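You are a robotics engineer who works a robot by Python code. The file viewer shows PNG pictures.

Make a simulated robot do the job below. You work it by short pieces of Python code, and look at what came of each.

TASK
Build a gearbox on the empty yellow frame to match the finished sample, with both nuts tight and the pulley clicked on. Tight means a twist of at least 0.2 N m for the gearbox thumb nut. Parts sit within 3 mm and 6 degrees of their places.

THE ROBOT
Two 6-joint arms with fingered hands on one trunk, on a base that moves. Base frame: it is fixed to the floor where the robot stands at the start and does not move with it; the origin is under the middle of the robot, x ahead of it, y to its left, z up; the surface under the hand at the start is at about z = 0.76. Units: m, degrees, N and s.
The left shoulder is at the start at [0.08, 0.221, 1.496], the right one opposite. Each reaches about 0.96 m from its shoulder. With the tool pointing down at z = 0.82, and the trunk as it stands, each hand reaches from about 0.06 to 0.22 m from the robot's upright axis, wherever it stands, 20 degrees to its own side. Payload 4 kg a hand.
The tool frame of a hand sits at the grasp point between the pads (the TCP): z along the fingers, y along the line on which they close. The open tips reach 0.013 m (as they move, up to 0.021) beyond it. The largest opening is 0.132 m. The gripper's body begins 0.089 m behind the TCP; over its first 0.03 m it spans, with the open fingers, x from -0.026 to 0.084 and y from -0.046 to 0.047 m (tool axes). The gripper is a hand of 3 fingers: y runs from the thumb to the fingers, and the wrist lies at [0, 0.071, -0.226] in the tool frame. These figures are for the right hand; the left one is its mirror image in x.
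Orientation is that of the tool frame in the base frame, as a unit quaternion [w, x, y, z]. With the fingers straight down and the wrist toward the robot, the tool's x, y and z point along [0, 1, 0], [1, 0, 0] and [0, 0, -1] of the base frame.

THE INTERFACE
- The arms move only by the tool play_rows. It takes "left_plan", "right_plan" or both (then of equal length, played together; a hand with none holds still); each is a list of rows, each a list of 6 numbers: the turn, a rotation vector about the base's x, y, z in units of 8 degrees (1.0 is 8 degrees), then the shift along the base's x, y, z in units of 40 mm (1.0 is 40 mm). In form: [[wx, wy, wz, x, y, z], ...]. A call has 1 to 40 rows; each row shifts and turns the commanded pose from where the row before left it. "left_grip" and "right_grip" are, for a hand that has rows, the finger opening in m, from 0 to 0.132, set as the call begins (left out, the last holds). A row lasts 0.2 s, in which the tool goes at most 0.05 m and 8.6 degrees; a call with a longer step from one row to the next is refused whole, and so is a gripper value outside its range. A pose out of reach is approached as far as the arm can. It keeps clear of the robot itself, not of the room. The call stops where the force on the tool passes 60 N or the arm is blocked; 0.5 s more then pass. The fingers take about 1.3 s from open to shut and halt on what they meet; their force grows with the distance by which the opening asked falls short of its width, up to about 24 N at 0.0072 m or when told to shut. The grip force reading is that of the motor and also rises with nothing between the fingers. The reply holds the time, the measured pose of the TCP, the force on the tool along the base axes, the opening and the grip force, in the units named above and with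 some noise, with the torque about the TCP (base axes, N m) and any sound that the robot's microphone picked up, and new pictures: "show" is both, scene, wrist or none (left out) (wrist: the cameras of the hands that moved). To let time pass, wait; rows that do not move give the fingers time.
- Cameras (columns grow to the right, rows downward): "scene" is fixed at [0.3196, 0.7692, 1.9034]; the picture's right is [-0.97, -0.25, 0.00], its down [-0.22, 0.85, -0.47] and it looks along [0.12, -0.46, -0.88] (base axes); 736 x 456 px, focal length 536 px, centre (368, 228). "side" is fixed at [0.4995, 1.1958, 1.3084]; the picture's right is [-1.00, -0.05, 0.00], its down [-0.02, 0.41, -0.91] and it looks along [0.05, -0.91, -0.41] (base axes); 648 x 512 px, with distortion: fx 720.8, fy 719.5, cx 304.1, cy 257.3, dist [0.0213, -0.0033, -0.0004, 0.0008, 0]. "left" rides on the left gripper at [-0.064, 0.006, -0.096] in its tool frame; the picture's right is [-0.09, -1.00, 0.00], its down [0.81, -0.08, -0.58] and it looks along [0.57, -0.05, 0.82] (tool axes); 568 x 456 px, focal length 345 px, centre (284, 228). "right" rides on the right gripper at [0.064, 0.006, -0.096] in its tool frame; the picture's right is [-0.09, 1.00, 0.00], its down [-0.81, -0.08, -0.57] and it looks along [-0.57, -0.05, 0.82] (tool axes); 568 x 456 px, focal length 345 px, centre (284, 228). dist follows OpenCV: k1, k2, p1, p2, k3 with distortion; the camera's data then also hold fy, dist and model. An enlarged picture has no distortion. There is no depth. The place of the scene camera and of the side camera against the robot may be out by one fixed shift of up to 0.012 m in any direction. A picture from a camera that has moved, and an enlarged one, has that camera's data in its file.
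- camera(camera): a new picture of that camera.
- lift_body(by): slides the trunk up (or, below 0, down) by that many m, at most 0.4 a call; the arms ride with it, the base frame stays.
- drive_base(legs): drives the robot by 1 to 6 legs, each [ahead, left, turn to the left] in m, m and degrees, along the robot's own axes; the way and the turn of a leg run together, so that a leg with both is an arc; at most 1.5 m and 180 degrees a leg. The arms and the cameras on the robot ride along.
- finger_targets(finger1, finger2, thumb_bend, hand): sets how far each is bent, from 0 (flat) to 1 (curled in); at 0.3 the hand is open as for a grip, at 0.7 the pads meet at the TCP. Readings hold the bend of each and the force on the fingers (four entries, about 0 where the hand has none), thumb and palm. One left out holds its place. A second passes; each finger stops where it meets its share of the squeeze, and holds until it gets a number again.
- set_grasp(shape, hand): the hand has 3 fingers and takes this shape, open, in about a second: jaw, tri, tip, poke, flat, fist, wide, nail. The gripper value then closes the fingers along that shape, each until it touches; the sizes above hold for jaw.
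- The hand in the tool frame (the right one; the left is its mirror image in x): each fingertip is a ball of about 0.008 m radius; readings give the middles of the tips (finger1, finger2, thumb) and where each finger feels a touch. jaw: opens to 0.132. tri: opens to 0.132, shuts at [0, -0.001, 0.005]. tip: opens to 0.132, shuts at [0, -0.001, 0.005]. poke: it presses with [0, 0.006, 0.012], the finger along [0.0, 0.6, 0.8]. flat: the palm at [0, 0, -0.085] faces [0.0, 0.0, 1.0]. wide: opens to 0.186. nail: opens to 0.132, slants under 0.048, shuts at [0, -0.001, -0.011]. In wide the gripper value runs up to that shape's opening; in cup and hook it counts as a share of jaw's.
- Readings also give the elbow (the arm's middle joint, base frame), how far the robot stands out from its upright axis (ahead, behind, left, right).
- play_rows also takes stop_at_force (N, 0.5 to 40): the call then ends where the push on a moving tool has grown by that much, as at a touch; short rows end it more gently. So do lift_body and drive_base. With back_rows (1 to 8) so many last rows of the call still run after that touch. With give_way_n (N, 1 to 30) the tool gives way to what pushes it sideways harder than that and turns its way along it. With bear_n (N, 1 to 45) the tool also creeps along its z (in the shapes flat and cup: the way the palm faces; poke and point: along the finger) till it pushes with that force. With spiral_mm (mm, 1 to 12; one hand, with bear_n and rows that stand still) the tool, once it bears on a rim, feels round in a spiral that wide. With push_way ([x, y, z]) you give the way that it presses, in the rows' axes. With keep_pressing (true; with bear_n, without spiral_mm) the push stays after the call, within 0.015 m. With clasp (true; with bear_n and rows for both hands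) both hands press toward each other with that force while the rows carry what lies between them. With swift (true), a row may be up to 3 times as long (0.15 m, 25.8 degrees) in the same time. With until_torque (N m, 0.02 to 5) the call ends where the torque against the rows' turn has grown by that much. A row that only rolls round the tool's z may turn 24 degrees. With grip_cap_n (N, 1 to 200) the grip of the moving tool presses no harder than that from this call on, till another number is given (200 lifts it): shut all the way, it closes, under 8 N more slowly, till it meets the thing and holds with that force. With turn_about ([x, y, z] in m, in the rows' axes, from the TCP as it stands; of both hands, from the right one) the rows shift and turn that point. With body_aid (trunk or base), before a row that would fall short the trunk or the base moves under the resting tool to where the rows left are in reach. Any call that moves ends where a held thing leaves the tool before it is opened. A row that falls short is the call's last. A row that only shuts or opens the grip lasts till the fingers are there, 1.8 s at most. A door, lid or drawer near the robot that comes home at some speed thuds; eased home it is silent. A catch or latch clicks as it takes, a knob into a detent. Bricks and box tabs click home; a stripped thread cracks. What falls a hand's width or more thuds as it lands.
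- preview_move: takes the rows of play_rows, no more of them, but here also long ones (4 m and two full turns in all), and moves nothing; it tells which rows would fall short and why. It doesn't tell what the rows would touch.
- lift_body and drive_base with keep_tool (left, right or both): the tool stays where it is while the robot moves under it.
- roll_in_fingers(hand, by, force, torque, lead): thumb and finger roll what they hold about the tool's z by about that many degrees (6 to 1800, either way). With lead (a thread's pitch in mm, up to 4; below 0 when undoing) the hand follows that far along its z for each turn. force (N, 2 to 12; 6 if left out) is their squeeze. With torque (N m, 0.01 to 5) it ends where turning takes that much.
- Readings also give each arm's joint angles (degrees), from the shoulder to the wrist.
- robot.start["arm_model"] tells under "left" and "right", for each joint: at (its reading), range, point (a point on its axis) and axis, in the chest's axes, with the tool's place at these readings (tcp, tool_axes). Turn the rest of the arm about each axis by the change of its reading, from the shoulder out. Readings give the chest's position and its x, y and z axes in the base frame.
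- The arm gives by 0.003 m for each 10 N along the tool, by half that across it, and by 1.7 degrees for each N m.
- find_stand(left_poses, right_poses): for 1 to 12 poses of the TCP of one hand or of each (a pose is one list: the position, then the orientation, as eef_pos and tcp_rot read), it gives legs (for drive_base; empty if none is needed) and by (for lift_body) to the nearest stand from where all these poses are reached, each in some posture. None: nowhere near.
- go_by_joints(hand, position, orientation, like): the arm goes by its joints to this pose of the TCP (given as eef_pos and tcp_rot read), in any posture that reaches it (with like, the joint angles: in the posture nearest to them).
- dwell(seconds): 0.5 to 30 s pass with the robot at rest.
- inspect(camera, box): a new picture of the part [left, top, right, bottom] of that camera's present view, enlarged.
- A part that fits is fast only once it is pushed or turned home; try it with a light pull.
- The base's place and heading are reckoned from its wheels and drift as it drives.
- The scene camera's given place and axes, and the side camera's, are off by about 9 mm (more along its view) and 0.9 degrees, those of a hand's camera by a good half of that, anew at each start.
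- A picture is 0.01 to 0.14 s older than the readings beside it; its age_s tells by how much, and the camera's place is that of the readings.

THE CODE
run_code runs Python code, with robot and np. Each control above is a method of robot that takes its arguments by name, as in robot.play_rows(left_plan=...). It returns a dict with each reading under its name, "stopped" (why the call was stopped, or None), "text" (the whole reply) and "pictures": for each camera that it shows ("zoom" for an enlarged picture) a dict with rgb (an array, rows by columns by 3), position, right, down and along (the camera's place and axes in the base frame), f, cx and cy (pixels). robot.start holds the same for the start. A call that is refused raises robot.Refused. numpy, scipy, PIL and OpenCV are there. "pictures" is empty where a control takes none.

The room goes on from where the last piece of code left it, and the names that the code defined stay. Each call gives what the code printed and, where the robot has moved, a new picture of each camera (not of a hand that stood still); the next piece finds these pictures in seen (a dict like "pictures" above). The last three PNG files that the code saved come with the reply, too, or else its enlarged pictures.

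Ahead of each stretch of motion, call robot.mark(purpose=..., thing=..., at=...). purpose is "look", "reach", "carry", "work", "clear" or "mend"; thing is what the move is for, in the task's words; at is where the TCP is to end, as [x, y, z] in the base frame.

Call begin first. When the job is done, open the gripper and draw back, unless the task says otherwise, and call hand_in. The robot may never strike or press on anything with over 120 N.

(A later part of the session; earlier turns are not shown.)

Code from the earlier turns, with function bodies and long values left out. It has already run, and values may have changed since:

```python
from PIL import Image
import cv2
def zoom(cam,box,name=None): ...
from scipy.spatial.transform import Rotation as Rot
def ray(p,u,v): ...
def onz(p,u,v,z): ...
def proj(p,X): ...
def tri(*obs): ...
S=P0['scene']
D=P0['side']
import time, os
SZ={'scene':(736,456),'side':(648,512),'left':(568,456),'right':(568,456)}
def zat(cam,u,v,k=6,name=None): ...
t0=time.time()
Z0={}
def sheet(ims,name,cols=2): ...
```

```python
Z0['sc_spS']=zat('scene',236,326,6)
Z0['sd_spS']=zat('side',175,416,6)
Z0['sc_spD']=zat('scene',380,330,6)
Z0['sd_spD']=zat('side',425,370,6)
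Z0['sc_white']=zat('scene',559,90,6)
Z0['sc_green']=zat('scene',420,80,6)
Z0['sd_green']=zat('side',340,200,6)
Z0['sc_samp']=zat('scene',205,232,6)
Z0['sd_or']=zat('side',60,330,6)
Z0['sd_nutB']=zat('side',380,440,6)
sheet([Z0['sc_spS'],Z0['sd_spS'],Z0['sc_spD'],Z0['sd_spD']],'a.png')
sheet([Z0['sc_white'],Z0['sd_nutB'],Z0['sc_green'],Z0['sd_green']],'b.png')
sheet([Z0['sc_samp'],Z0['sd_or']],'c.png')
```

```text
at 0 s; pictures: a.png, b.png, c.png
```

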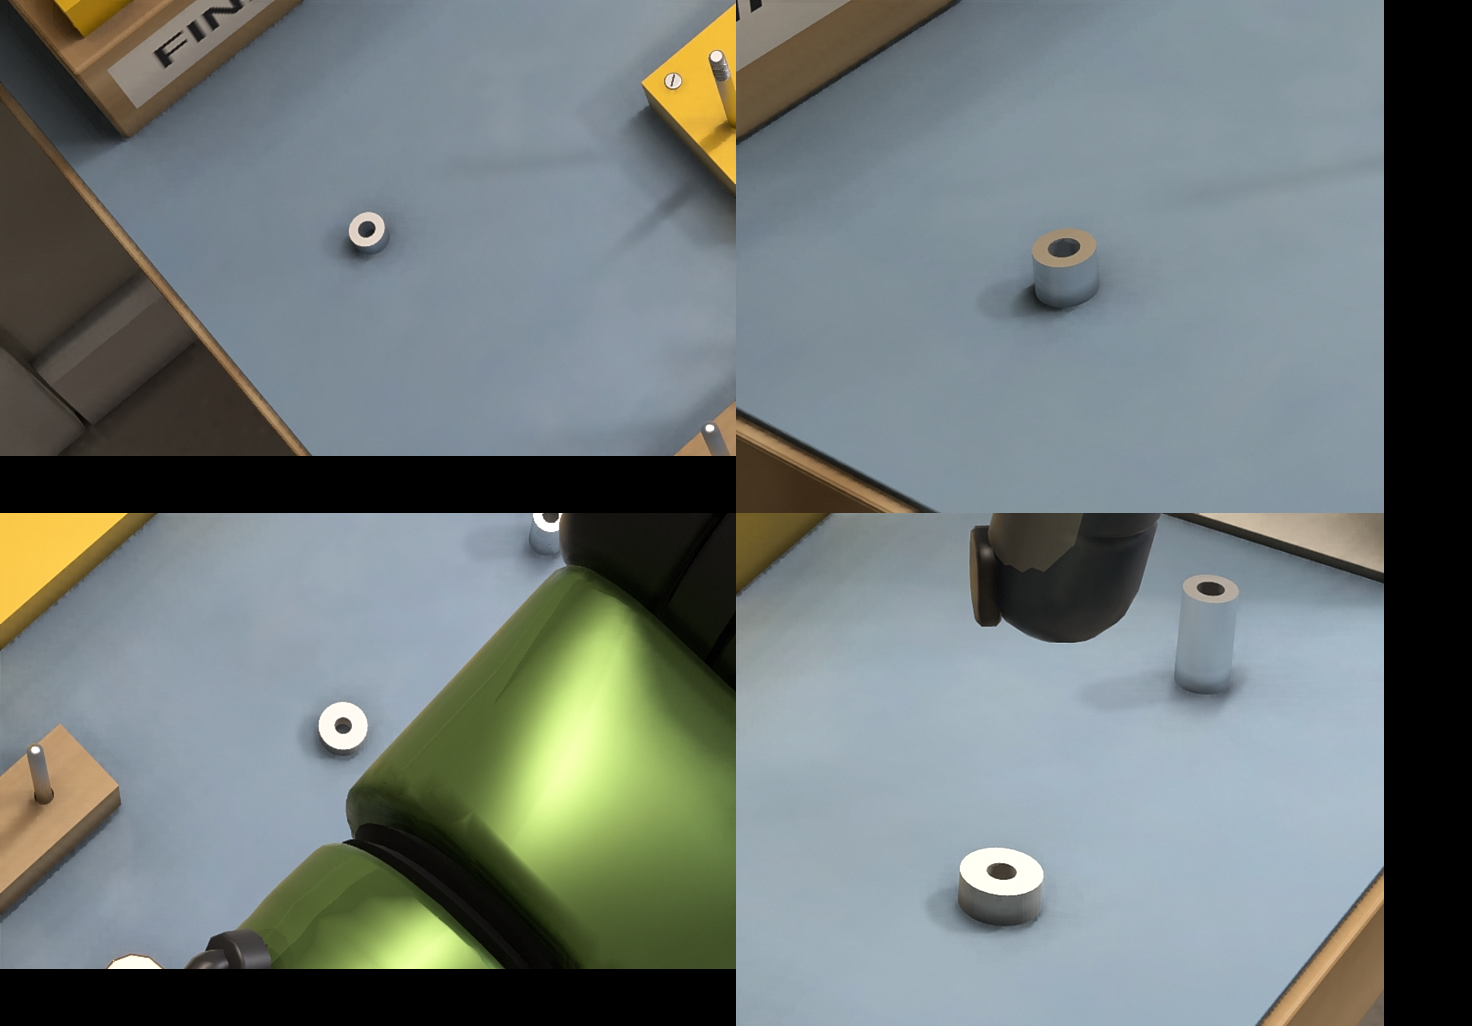

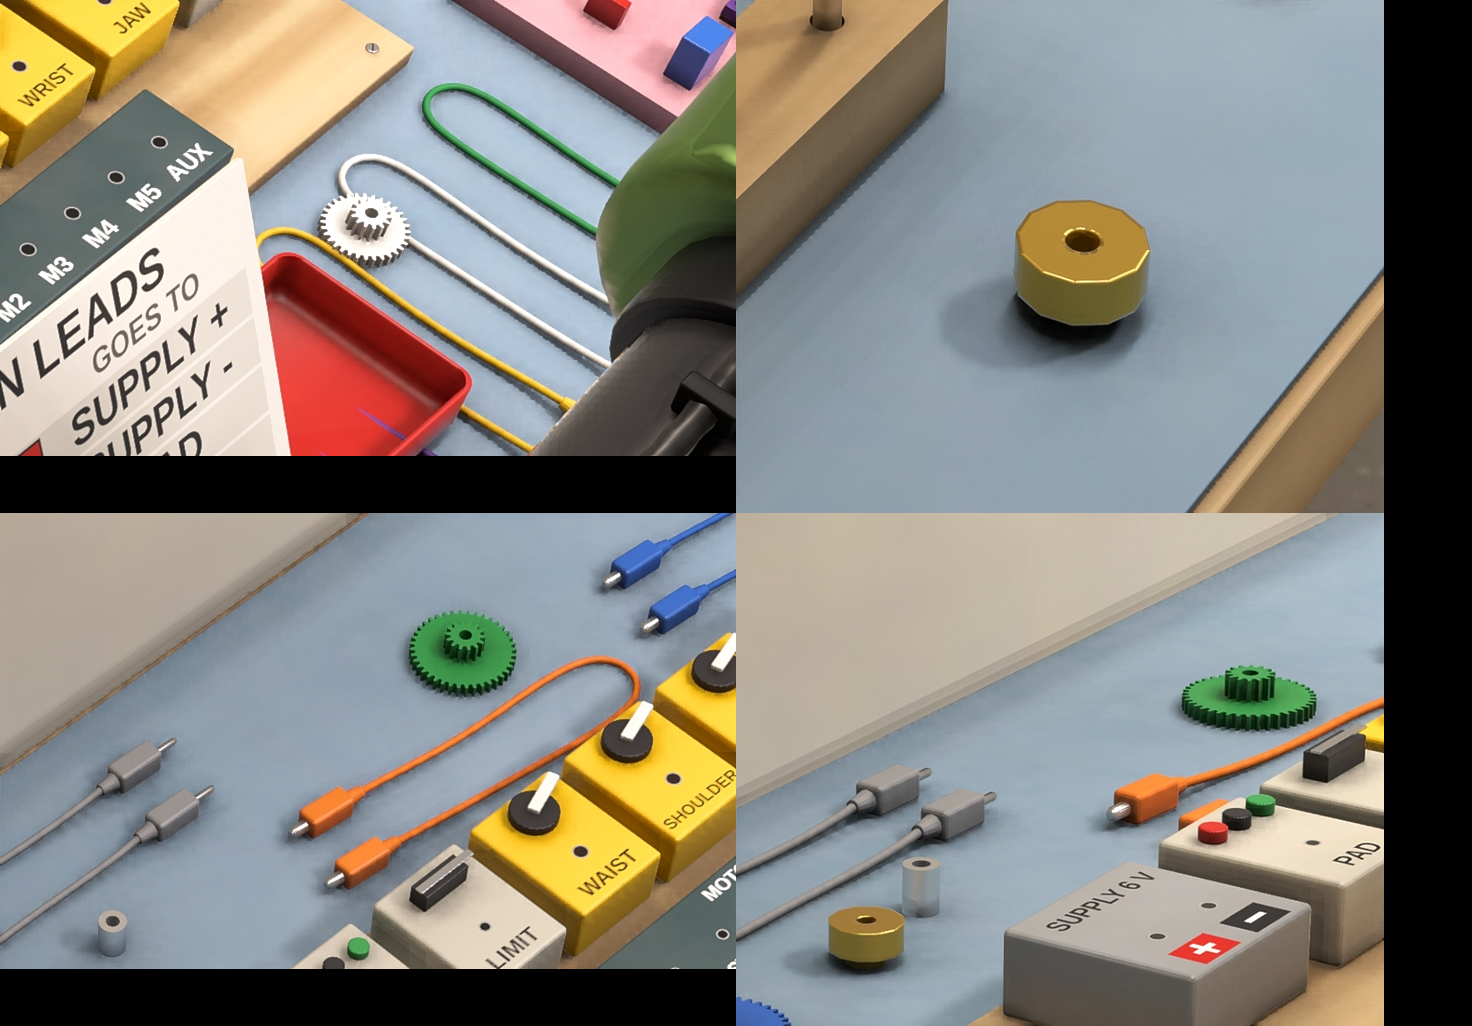

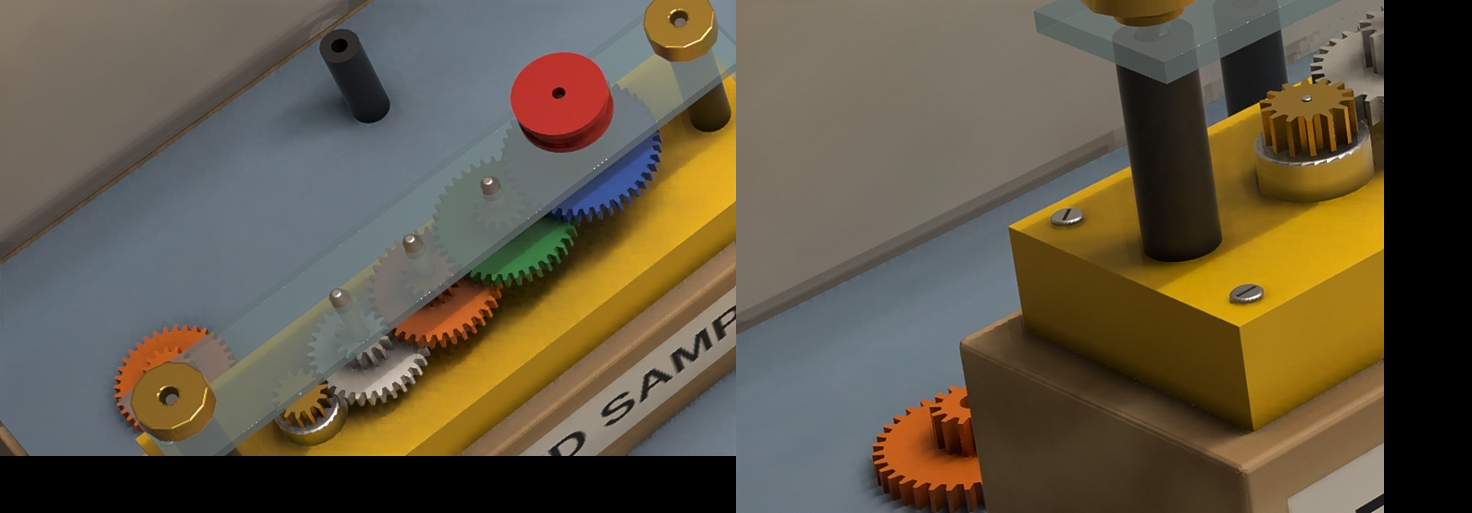

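```python
from scipy.optimize import least_squares
def qR(q): return Rot.from_quat([q[1],q[2],q[3],q[0]]).as_matrix()
def Rq(R):
    x,y,z,w=Rot.from_matrix(R).as_quat(); return [w,x,y,z]
def camR(p): 
    M=np.stack([p['right'],p['down'],p['along']],1); U,_,Vt=np.linalg.svd(M); return U@Vt
for k,p in Z0.items():
    p['cam']={'sc':'scene','sd':'side','r':'right'}[k.split('_')[0]]; p['shot']=p['cam']+'0'
CAL={c:np.zeros(6) for c in SZ}   # correction in the camera's own axes: shift, turn
def cpose(p,cal=None,ext=None):
    c=CAL[p['cam']] if cal is None else cal
    R=camR(p); t=np.array(p['position'])+R@c[:3]; R2=R@Rot.from_rotvec(c[3:]).as_matrix()
    if ext is not None:
        t=t+ext[:3]; R2=Rot.from_rotvec(ext[3:]).as_matrix()@R2
    return t,R2
def fix(p):
    t,R=cpose(p,ext=EXT.get(p.get('shot')))
    q=dict(p); q['position']=t;q['right']=R[:,0];q['down']=R[:,1];q['along']=R[:,2]; return q
EXT={}
OBS=[]
def add(p,d,ox=0,oy=0,s=1.0):
    for n,(u,v) in d.items(): OBS.append((p,n,u-ox,v-oy,s))
add(Z0['sc_frameL'],dict(scBL=(200,297),scFL=(298,401),studL=(244,271),h1=(395,224),h2=(457.5,171),h3=(523,115),h4=(592.5,55.5),cBL=(169,298),cFL=(295,433),hm=(337.5,273)))
add(Z0['sc_frameR'],dict(scBR=(1180,124),scFR=(1279,216),studR=(1217.5,103),cBR=(1185,99),cFR=(1310,217),sl2=(880.5,218),signc=(1316,110)),736)
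add(Z0['sd_frame'],dict(scBL=(105.5,287),scFL=(316,370.5),studL=(225,52),h1=(396,185.5),h2=(471,127),h3=(548.5,66),cBL=(52,298),cFL=(324,406),hm=(324,242),s4=(606,250),s3=(492,277)))
add(Z0['sd_frameR'],dict(scBR=(1002,208),scFR=(1192,268),studR=(1092,17),h4=(975.5,335),cBR=(995,191),cFR=(1237,265),signc=(1179,235)),648)
add(Z0['sc_rack'],dict(s1=(140,298.5),s2=(237,211.5),s3=(327,114),s4=(424.5,44.5),nutB=(523,286),rackFR=(510,83),r2=(253.5,252.5),r3=(344,170.5),r4=(432.5,91)))
add(Z0['sd_rack'],dict(s1=(881,268),s2=(1015,154),rackFR=(1368,145),r2=(1014.5,387),r3=(1134.5,275),r4=(1246,171.5)),736)
add(Z0['sd_nutB'],dict(nutB=(1082,240)),736)
add(Z0['sd_cover'],dict(sl2=(963,347.5),red=(1015,46)),736)
add(Z0['sc_mid'],dict(red=(381,414),blue=(380,214),motor=(126,265),nutA=(529.5,110.5),spM=(591,37),supP=(697,251.5)))
add(Z0['sd_mid'],dict(blue=(1122.5,249),motor=(800,260.5),nutA=(1286,166.5),spM=(1341,110.5)),736)
add(Z0['r_mid'],dict(red=(91,91.5),blue=(215.5,362),motor=(456.5,165)))
add(Z0['r_mid2'],dict(nutA=(848,60),spM=(831.5,145),green=(716.5,418),bR=(588,133),bG=(576,182)),568)
add(Z0['sc_spS'],dict(spS=(366.5,229)));add(Z0['sd_spS'],dict(spS=(1064,247)),736)
add(Z0['sc_spD'],dict(spD=(343,725.5),spT=(550,517)),0,513);add(Z0['sd_spD'],dict(spD=(1001.5,871),spT=(1210.5,589)),736,513)
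add(Z0['sc_green'],dict(green=(465.5,635),bG=(358,946)),0,513);add(Z0['sd_green'],dict(green=(1250,670),bG=(1260,800.5),bR=(1213,829),supP=(1157.5,936.5)),736,513)
PTS={}
def BA(verbose=True,extsig=(0.0003,0.001),prior=None):
    names=sorted({o[1] for o in OBS}); 
    names=[n for n in names if len({o[0]['shot'] for o in OBS if o[1]==n})>=2]
    obs=[o for o in OBS if o[1] in names]
    shots=sorted({o[0]['shot'] for o in obs if o[0]['cam'] in('left','right')})
    cams=list(SZ)
    X0=[PTS[n] if n in PTS else tri(*[(fix(o[0]),o[2],o[3]) for o in obs if o[1]==n])[0] for n in names]
    x0=np.concatenate([np.concatenate([CAL[c] for c in cams])]+[EXT.get(s,np.zeros(6)) for s in shots]+X0)
    nc=24+6*len(shots)
    pics={id(o[0]):o[0] for o in obs}; Rc={k:camR(p) for k,p in pics.items()}
    grp={k:[o for o in obs if id(o[0])==k] for k in pics}
    idx={k:np.array([names.index(o[1]) for o in g]) for k,g in grp.items()}
    uv={k:np.array([[o[2],o[3]] for o in g]) for k,g in grp.items()}
    sg={k:np.array([o[4] for o in g])[:,None] for k,g in grp.items()}
    def res(x,det=False):
        cal={c:x[6*i:6*i+6] for i,c in enumerate(cams)}; ex={s:x[24+6*i:30+6*i] for i,s in enumerate(shots)}
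        X=x[nc:].reshape(-1,3); r=[];dd=[]
        Rk={c:Rot.from_rotvec(cal[c][3:]).as_matrix() for c in cams}; Re={s:Rot.from_rotvec(e[3:]).as_matrix() for s,e in ex.items()}
        for k,p in pics.items():
            R=Rc[k]; t=p['position']+R@cal[p['cam']][:3]; R=R@Rk[p['cam']]
            if p['shot'] in ex: t=t+ex[p['shot']][:3]; R=Re[p['shot']]@R
            Y=(X[idx[k]]-t)@R; e=(np.array([p['cx'],p['cy']])+p['f']*Y[:,:2]/Y[:,2:]-uv[k])
            r.append((e/sg[k]).ravel())
            if det: dd+=[(p['shot'],o[1],ee) for o,ee in zip(grp[k],e)]
        if det: return dd
        for c in cams:
            st,sr=(0.009,0.012) if c in('scene','side') else (0.004,0.007)
            r.append(cal[c][:3]/st); r.append(cal[c][3:]/sr)
        for s in shots: r.append(ex[s][:3]/extsig[0]); r.append(ex[s][3:]/extsig[1])
        if prior: r.append(np.array(prior(dict(zip(names,X)),cal)))
        return np.concatenate(r)
    sol=least_squares(res,x0,x_scale=1e-3,loss='soft_l1',f_scale=2.0)
    x=sol.x
    for i,c in enumerate(cams): CAL[c]=x[6*i:6*i+6].copy()
    for i,s in enumerate(shots): EXT[s]=x[24+6*i:30+6*i].copy()
    for i,n in enumerate(names): PTS[n]=x[nc+3*i:nc+3*i+3].copy()
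    dd=res(x,True)
    if verbose:
        print('rms px',np.sqrt(np.mean([e@e for _,_,e in dd])/2).round(2),'big:',[(a,b,e.round(1)) for a,b,e in dd if np.linalg.norm(e)>2.5])
        sd=np.sqrt(np.diag(np.linalg.pinv(sol.jac.T@sol.jac)))
        for i,c in enumerate(cams): print(c,(CAL[c][:3]*1e3).round(2),np.degrees(CAL[c][3:]).round(2),'sd',(sd[6*i:6*i+3]*1e3).round(2),np.degrees(sd[6*i+3:6*i+6]).round(2))
    return sol
def prior(X,cal):
    zs=[X[n][2] for n in('h1','h2','h3','h4','hm','cBL','cFL','cBR','cFR')]
    r=list((np.array(zs)-np.mean(zs))/0.0003)
    r.append((X['nutA'][2]-X['nutB'][2])/0.0003); r.append((X['green'][2]-X['blue'][2])/0.0003)
    r.append((X['signc'][2]-0.762)/0.003)
    return r
BA(prior=prior)
for n,x in PTS.items(): print(n,x)
```

```text
rms px 0.3 big: []
scene [-5.05 -2.45  0.2 ] [ 0.51  0.17 -0.26] sd [5.47 5.71 6.39] [0.24 0.23 0.27]
side [-2.76  1.42  3.9 ] [0.18 0.16 0.19] sd [5.58 2.96 6.17] [0.09 0.25 0.18]
left [ 0. -0.  0.] [-0.  0. -0.] sd [4. 4. 4.] [0.4 0.4 0.4]
right [-1.71  1.68 -3.65] [ 0.06 -0.13 -0.45] sd [3.8  3.68 3.08] [0.22 0.33 0.3 ]
bG [ 0.428  -0.1837  0.8035]
bR [ 0.4445 -0.1558  0.8036]
blue [ 0.608  -0.0728  0.7734]
cBL [0.6115 0.4012 0.7832]
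cBR [0.4802 0.1894 0.783 ]
cFL [0.5502 0.439  0.7831]
cFR [0.4198 0.2273 0.783 ]
green [ 0.421  -0.4135  0.7735]
h1 [0.5389 0.3519 0.7831]
h2 [0.5225 0.3254 0.7831]
h3 [0.5049 0.2968 0.7831]
h4 [0.4859 0.266  0.783 ]
hm [0.5539 0.3761 0.7831]
motor [ 0.6995 -0.0006  0.7981]
nutA [ 0.5589 -0.1467  0.773 ]
nutB [0.4432 0.5143 0.773 ]
r2 [0.5365 0.5289 0.7819]
r3 [0.5145 0.4932 0.7819]
r4 [0.4926 0.4576 0.7818]
rackFR [0.4673 0.4478 0.7821]
red [0.5786 0.0281 0.7712]
s1 [0.5582 0.5641 0.835 ]
s2 [0.5362 0.5285 0.8348]
s3 [0.5144 0.4933 0.8511]
s4 [0.4923 0.4572 0.8347]
scBL [0.6001 0.3986 0.7847]
scBR [0.4787 0.2012 0.7841]
scFL [0.5526 0.4275 0.7841]
scFR [0.4313 0.23   0.7833]
signc [0.4306 0.1689 0.7601]
sl2 [0.5753 0.2808 0.8072]
spD [0.396  0.4002 0.7658]
spM [ 0.5421 -0.1936  0.7753]
spS [0.6941 0.4761 0.7686]
spT [0.3398 0.3078 0.783 ]
studL [0.5724 0.4067 0.8489]
studR [0.4584 0.2218 0.8487]
supP [ 0.4644 -0.0685  0.8   ]
at 0 s; pictures: none, as the robot has not moved
```

```python
def zz(cam,u,v,k=6,shot=None):
    p=zat(cam,u,v,k); p['cam']=cam; p['shot']=shot or cam+'0'; return p
def up(p,box,s=2):
    im=p['rgb'][box[1]:box[3],box[0]:box[2]]
    return cv2.resize(im,None,fx=s,fy=s,interpolation=cv2.INTER_CUBIC)
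Z0['sd_s1']=zz('side',114,297); Z0['sd_s2']=zz('side',174,255)
Z0['sc_s1']=zz('scene',215,268); Z0['sc_s2']=zz('scene',240,222)
Image.fromarray(up(Z0['sd_s1'],[0,0,648,513])).save('a.png')
Image.fromarray(up(Z0['sd_s2'],[0,0,648,513])).save('b.png')
sheet([Z0['sc_s1'],Z0['sc_s2']],'c.png')
```

```text
at 0 s; pictures: a.png, b.png, c.png
```

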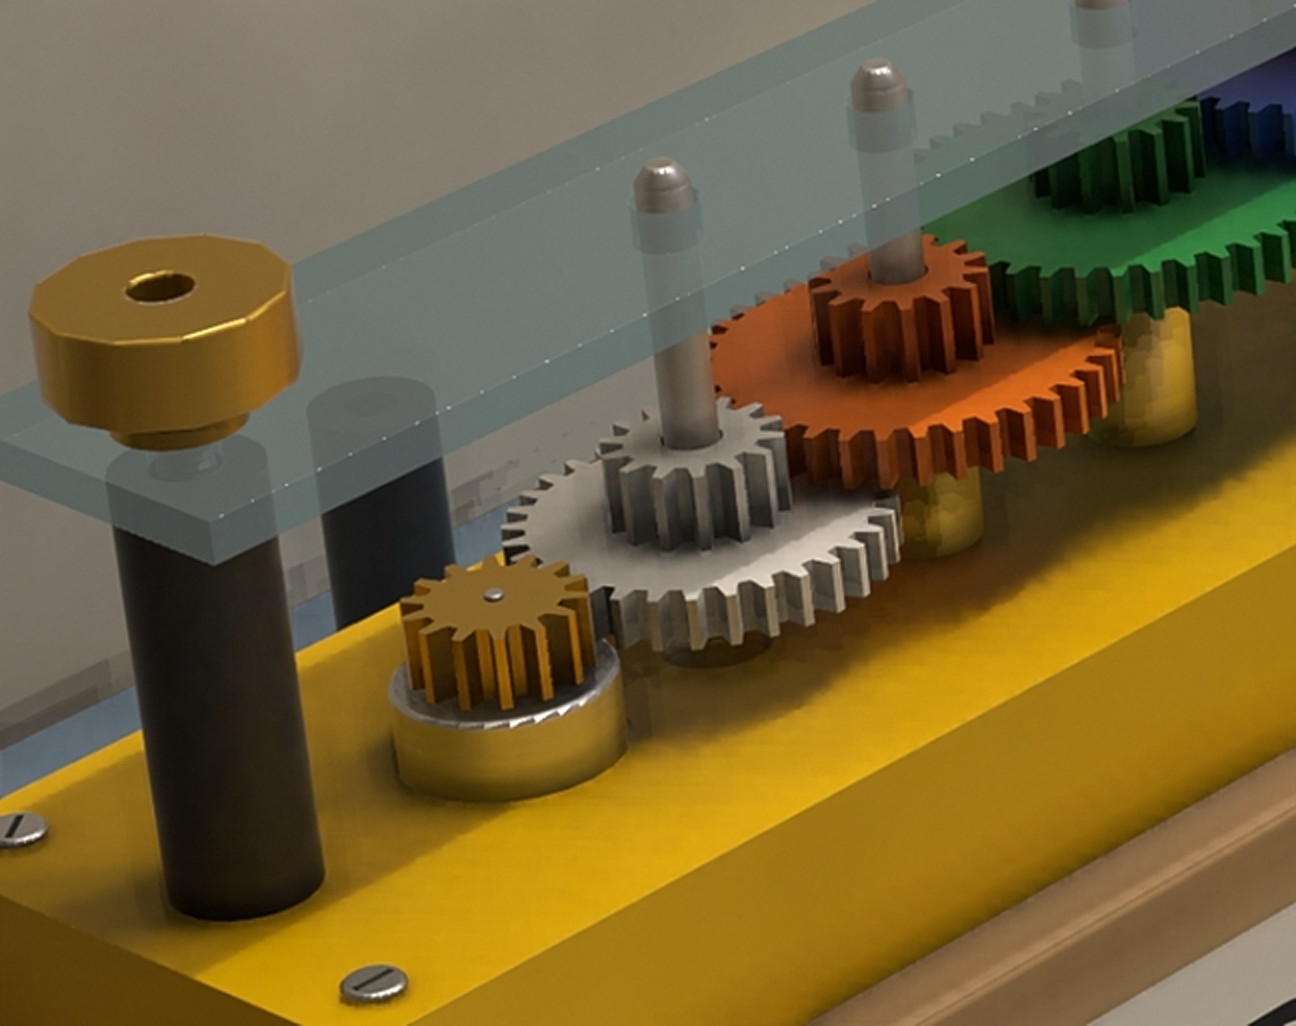

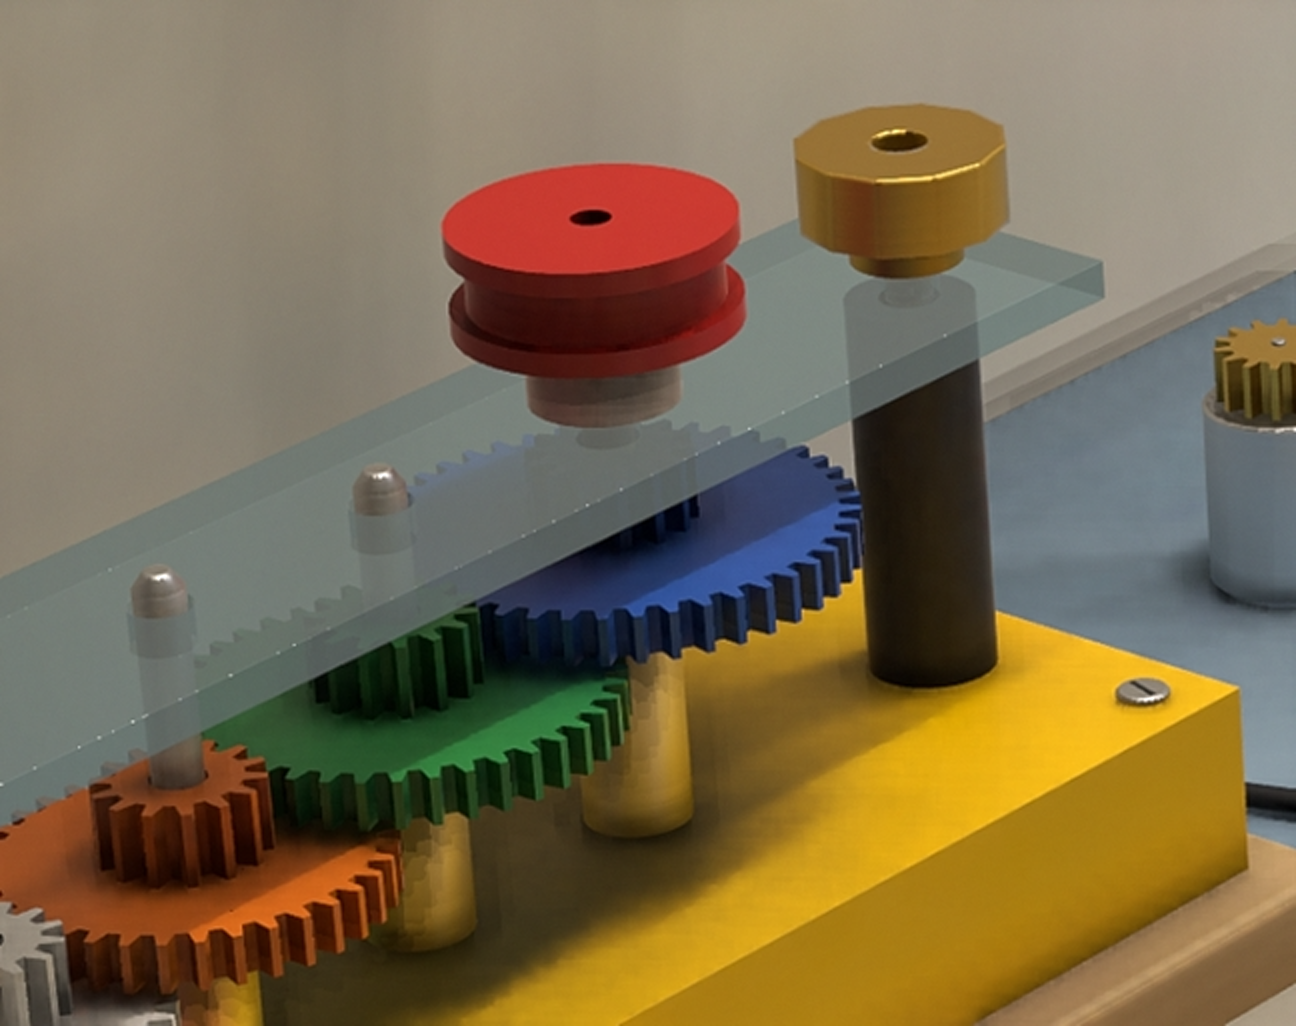

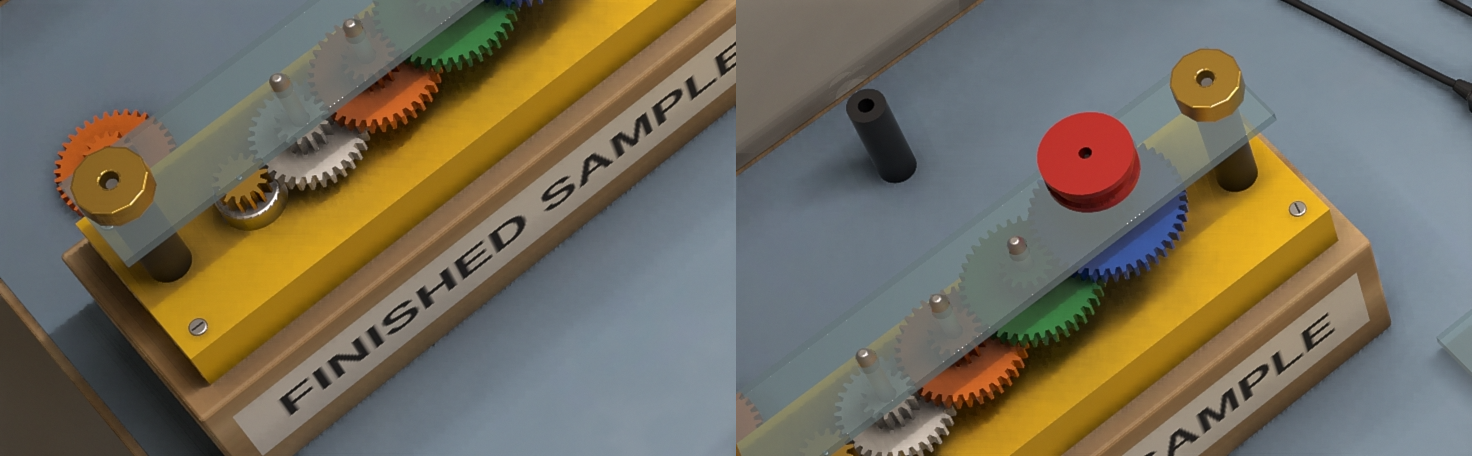

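```python
f=lambda k:fix(Z0[k])
def T2(a,ua,b,ub): 
    X,e=tri((f(a),*ua),(f(b),*ub)); return X,e
SM={}
for n,a,ua,b,ub in [('nutL','sd_s1',(80,143),'sc_s1',(109,180)),('scFL','sd_s1',(187,490),'sc_s1',(198,327)),('s1','sd_s1',(331,83),'sc_s1',(277.5,78)),('s2','sd_s1',(438.5,33.5),'sc_s1',(350,23)),
   ('s3','sd_s2',(188.5,235),'sc_s2',(1016-736,241)),('red','sd_s2',(295,108.5),'sc_s2',(1085-736,152.5)),('nutR','sd_s2',(449.5,70),'sc_s2',(1205-736,78)),('cFR','sd_s2',(619.5,344),'sc_s2',(1330-736,208)),('scFR','sd_s2',(571,344),'sc_s2',(1297.5-736,209)),('sl1','sd_s1',(185.5,201.5),'sc_s2',(866-736,105))]:
    SM[n],e=T2(a,ua,b,ub); print(n,SM[n],e)
def zon(p,u,v,xy):
    o,d=ray(p,u,v); t=(np.array(xy)-o[:2])@d[:2]/(d[:2]@d[:2]); return (o+t*d)[2]
zf=SM['cFR'][2]
print('white top',zon(f('sd_s1'),345.5,219,SM['s1'][:2])-zf,'orange top',zon(f('sd_s1'),449,137,SM['s2'][:2])-zf)
ax=(SM['nutR']-SM['nutL']);ax/=np.linalg.norm(ax)
print('motor top',zon(f('sd_s1'),247,297,(SM['nutL']+ax*0.0358)[:2])-zf)
print('sleeve top',zon(f('sd_s2'),455,146,SM['nutR'][:2])-zf)
# circles over the pictures
def circ(c,r,n=90):
    a=np.linspace(0,2*np.pi,n); return np.array(c)+r*np.stack([np.cos(a),np.sin(a),0*a],1)
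def draw(p,curves,s=2,box=None,col=(255,0,255)):
    q=fix(p); box=box or [0,0,p['rgb'].shape[1],p['rgb'].shape[0]]; im=up(p,box,s).copy()
    for c in curves:
        uv=(np.atleast_2d(proj(q,c))-box[:2]+0.0)*s-0.5
        if len(uv)==1: cv2.drawMarker(im,tuple(np.round(uv[0]).astype(int)),col,cv2.MARKER_CROSS,9,1)
        else: cv2.polylines(im,[np.round(uv*16).astype(np.int32)],False,col,1,cv2.LINE_AA,4)
    return im
at=lambda n,h:[SM[n][0],SM[n][1],zf+h]
Image.fromarray(draw(Z0['sd_s2'],[circ(at('red',0),.006),circ(at('red',.031),.0285),circ(at('red',.036),.0285),circ(at('s3',0),.006),circ(at('s3',.0238),.026),circ(at('s3',.0288),.026),circ(at('red',.052),.008),circ(at('red',.058),.015),circ(at('red',.070),.015)])).save('a.png')
z=zz('scene',430,280,3); z2=zz('side',600,260,5)
sheet([z,z2],'b.png')
```

```text
nutL [0.8194 0.4189 0.9235] [0.0002, 0.0002]
scFL [0.7994 0.4394 0.8553] [0.0002, 0.0002]
s1 [0.7853 0.3638 0.9117] [0.0002, 0.0002]
s2 [0.7692 0.3372 0.9117] [0.0001, 0.0001]
s3 [0.7513 0.3087 0.9118] [0.0005, 0.0005]
red [0.7327 0.2778 0.9306] [0.0001, 0.0001]
nutR [0.7055 0.2339 0.9232] [0.0001, 0.0001]
cFR [0.6671 0.2382 0.8532] [0.0001, 0.0001]
scFR [0.6782 0.2426 0.8551] [0.0002, 0.0002]
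sl1 [0.8767 0.2177 0.8082] [0.0001, 0.0001]
white top 0.026049492071954616 orange top 0.03324413250831193
motor top 0.019553242613497224
sleeve top 0.05021453964287925
at 0 s; pictures: a.png, b.png
```

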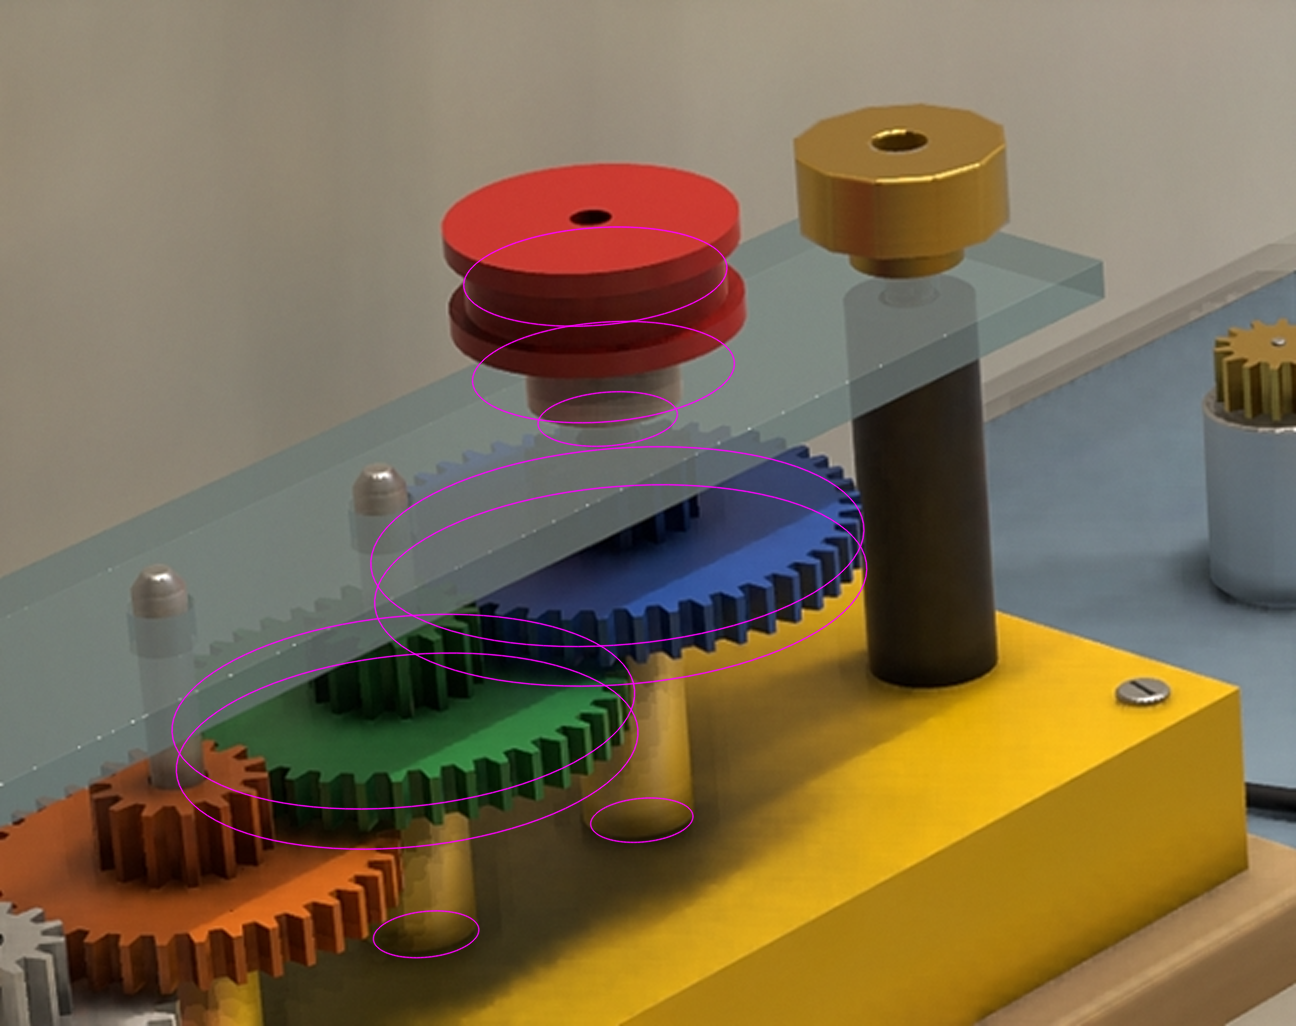

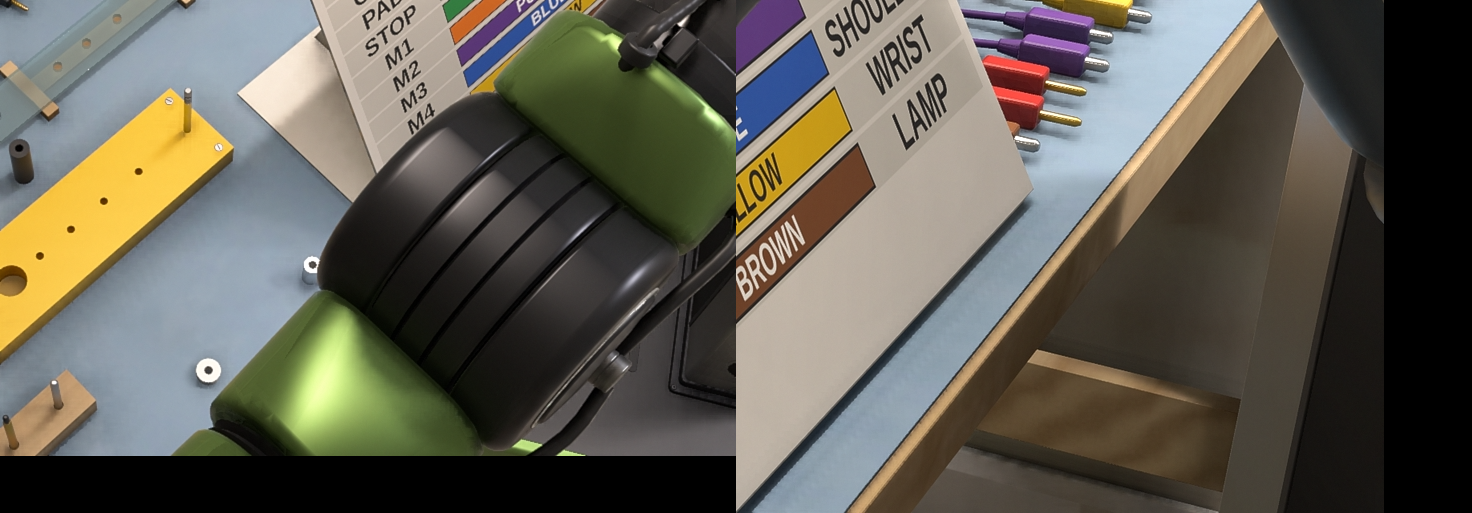

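```python
a=zz('scene',560,35,4); b=zz('scene',570,125,5); c=zz('scene',250,165,4); d=zz('scene',660,40,4)
sheet([a,b,c,d],'a.png')
a=zz('side',420,160,5); b=zz('side',590,190,6); c=zz('side',420,270,5); d=zz('side',130,470,3)
sheet([a,b,c,d],'b.png')
```

```text
at 0 s; pictures: a.png, b.png
```

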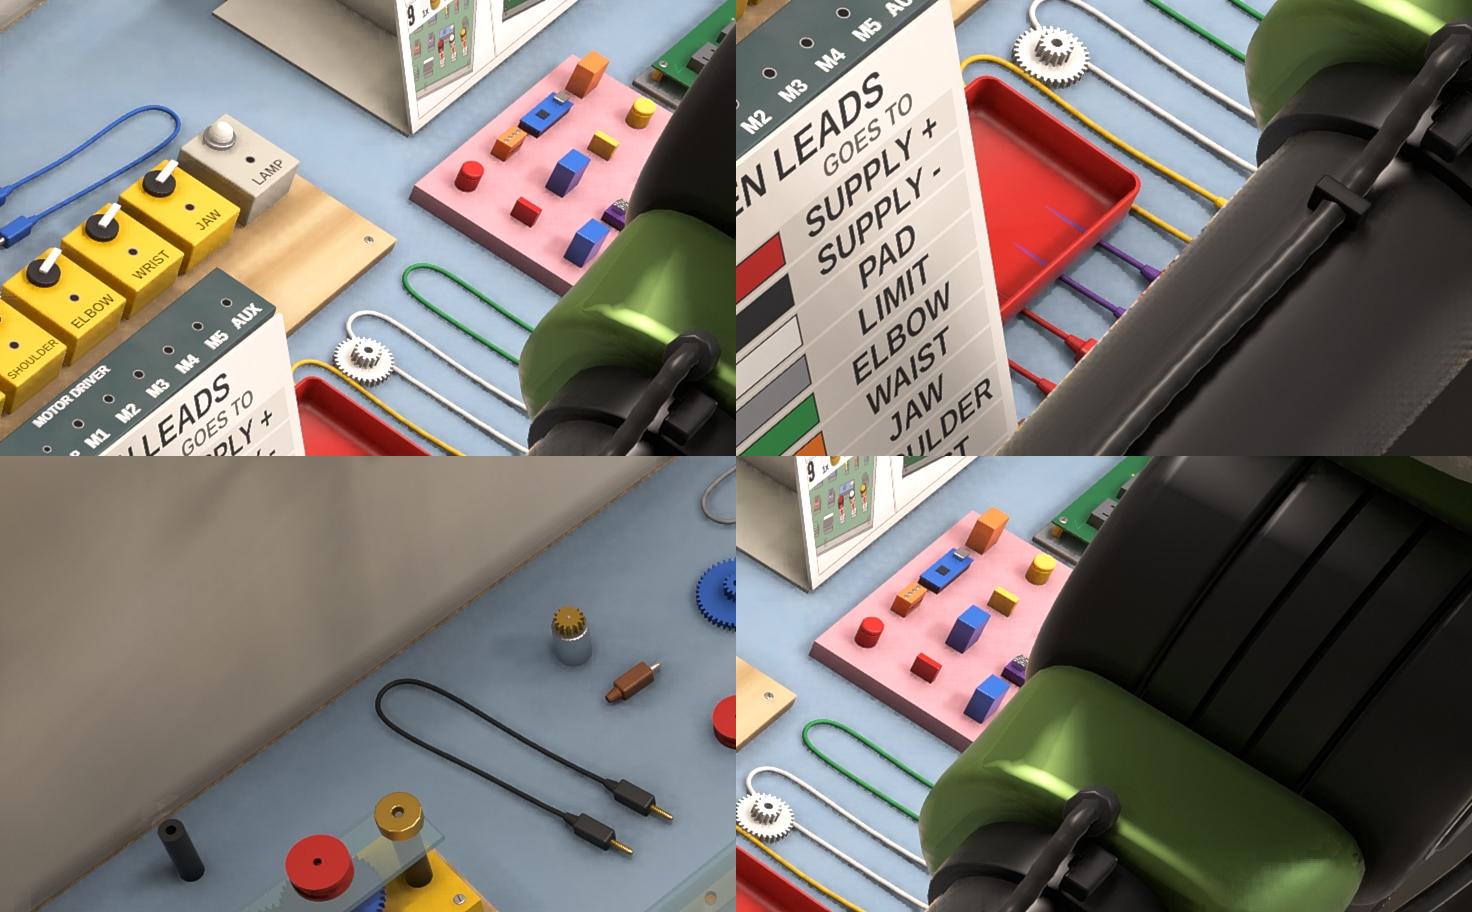

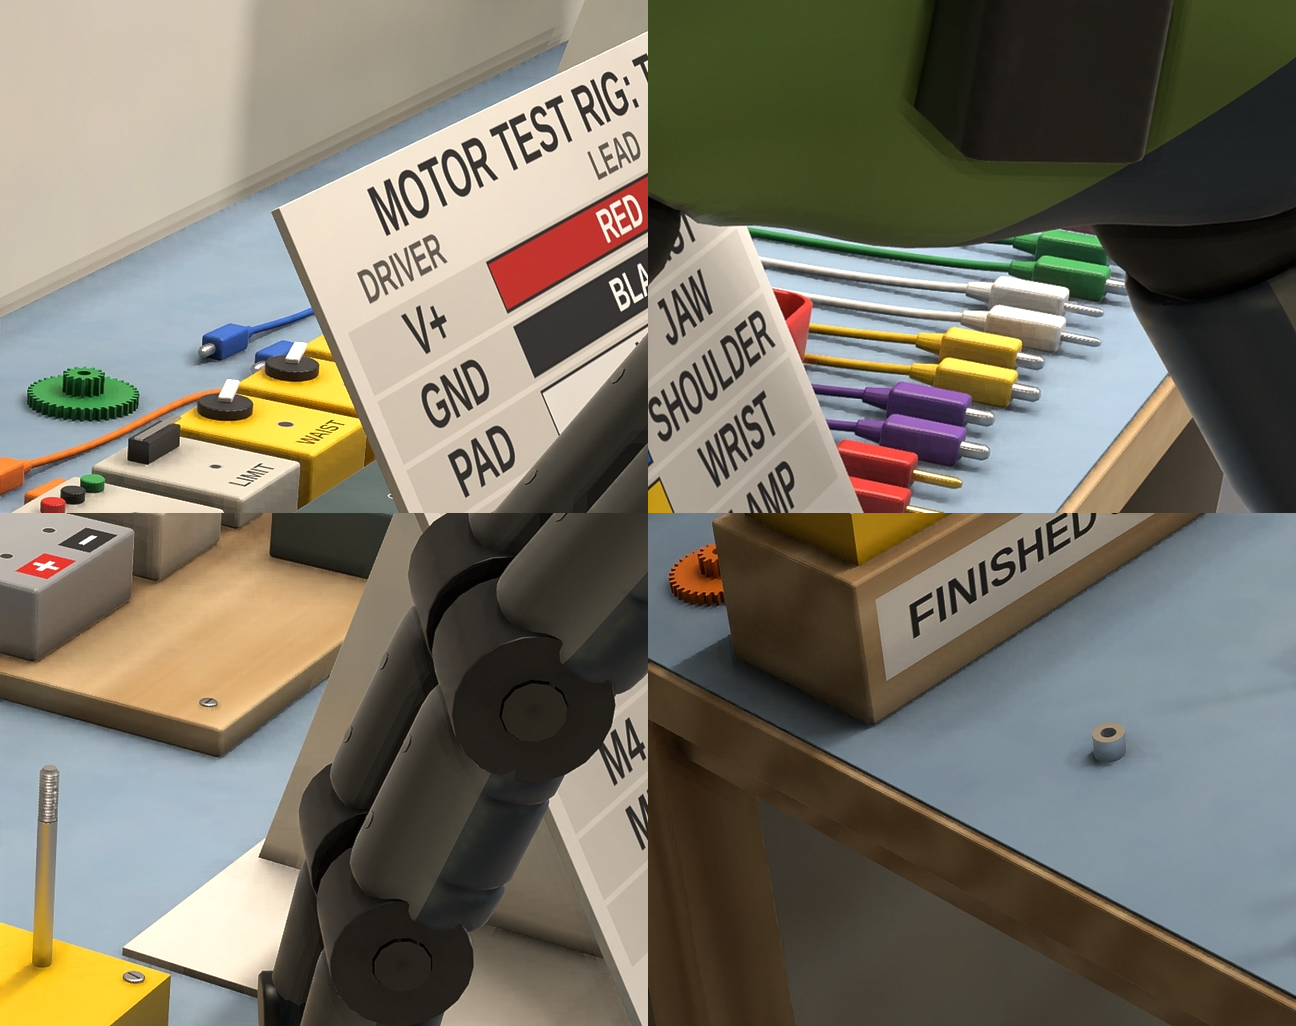

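```python
AM=robot.start['arm_model']
def fk(side,q,full=False):
    m=AM[side]; R=np.eye(3); t=np.zeros(3); pts=[];axs=[]
    for i in range(7):
        p=np.array(m['point'][i]);a=np.array(m['axis'][i],float)
        pts.append(R@p+t);axs.append(R@a)
        if i==2: continue
        Ri=Rot.from_rotvec(a/np.linalg.norm(a)*np.radians(q[i]-m['at'][i])).as_matrix()
        t=t+R@(p-Ri@p); R=R@Ri
    T=np.array(m['tool_axes']).T
    U,_,Vt=np.linalg.svd(T);T=U@Vt
    if full: return R@np.array(m['tcp'])+t,R@T,np.array(pts),np.array(axs)
    return R@np.array(m['tcp'])+t,R@T
st=robot.start
CH=np.array(st['chest position']);CA=np.array(st['chest axes']).T
for s in('left','right'):
    p,R,pts,ax=fk(s,st[s+'_joint angles'],True); print(s,CH+CA@p,st[s+'_eef_pos']); print((pts-p)@R)
a=zz('scene',305,55,4); b=zz('side',245,65,3.5); c=zz('scene',600,270,2); d=zz('side',545,420,2.8)
sheet([a,b,c,d],'a.png')
a=zz('scene',415,190,6); b=zz('side',425,170,6); c=zz('scene',530,85,6); d=zz('side',480,320,6)
Z0['sc_sign']=a;Z0['sd_sign']=b;Z0['sc_sign2']=c;Z0['sd_sign2']=d
sheet([a,b,c,d],'b.png')
```

```text
left [0.3704 0.8139 1.1023] [0.3742, 0.8141, 1.0993]
[[-0.5902 -0.29   -0.4994]
 [-0.5904 -0.2902 -0.3958]
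 [-0.5056 -0.2385 -0.3432]
 [-0.2925 -0.1082 -0.2539]
 [-0.1983 -0.0505 -0.2191]
 [ 0.      0.0708 -0.2256]
 [ 0.0001  0.0258 -0.172 ]]
right [ 0.641  -0.0005  1.0027] [0.6441, 0.0018, 1.0018]
[[-0.2178 -0.5606 -0.5979]
 [-0.218  -0.5606 -0.4943]
 [-0.1865 -0.4692 -0.4368]
 [-0.1064 -0.2376 -0.3355]
 [-0.0742 -0.1441 -0.275 ]
 [ 0.      0.0707 -0.2256]
 [ 0.      0.0256 -0.172 ]]
at 0 s; pictures: a.png, b.png
```

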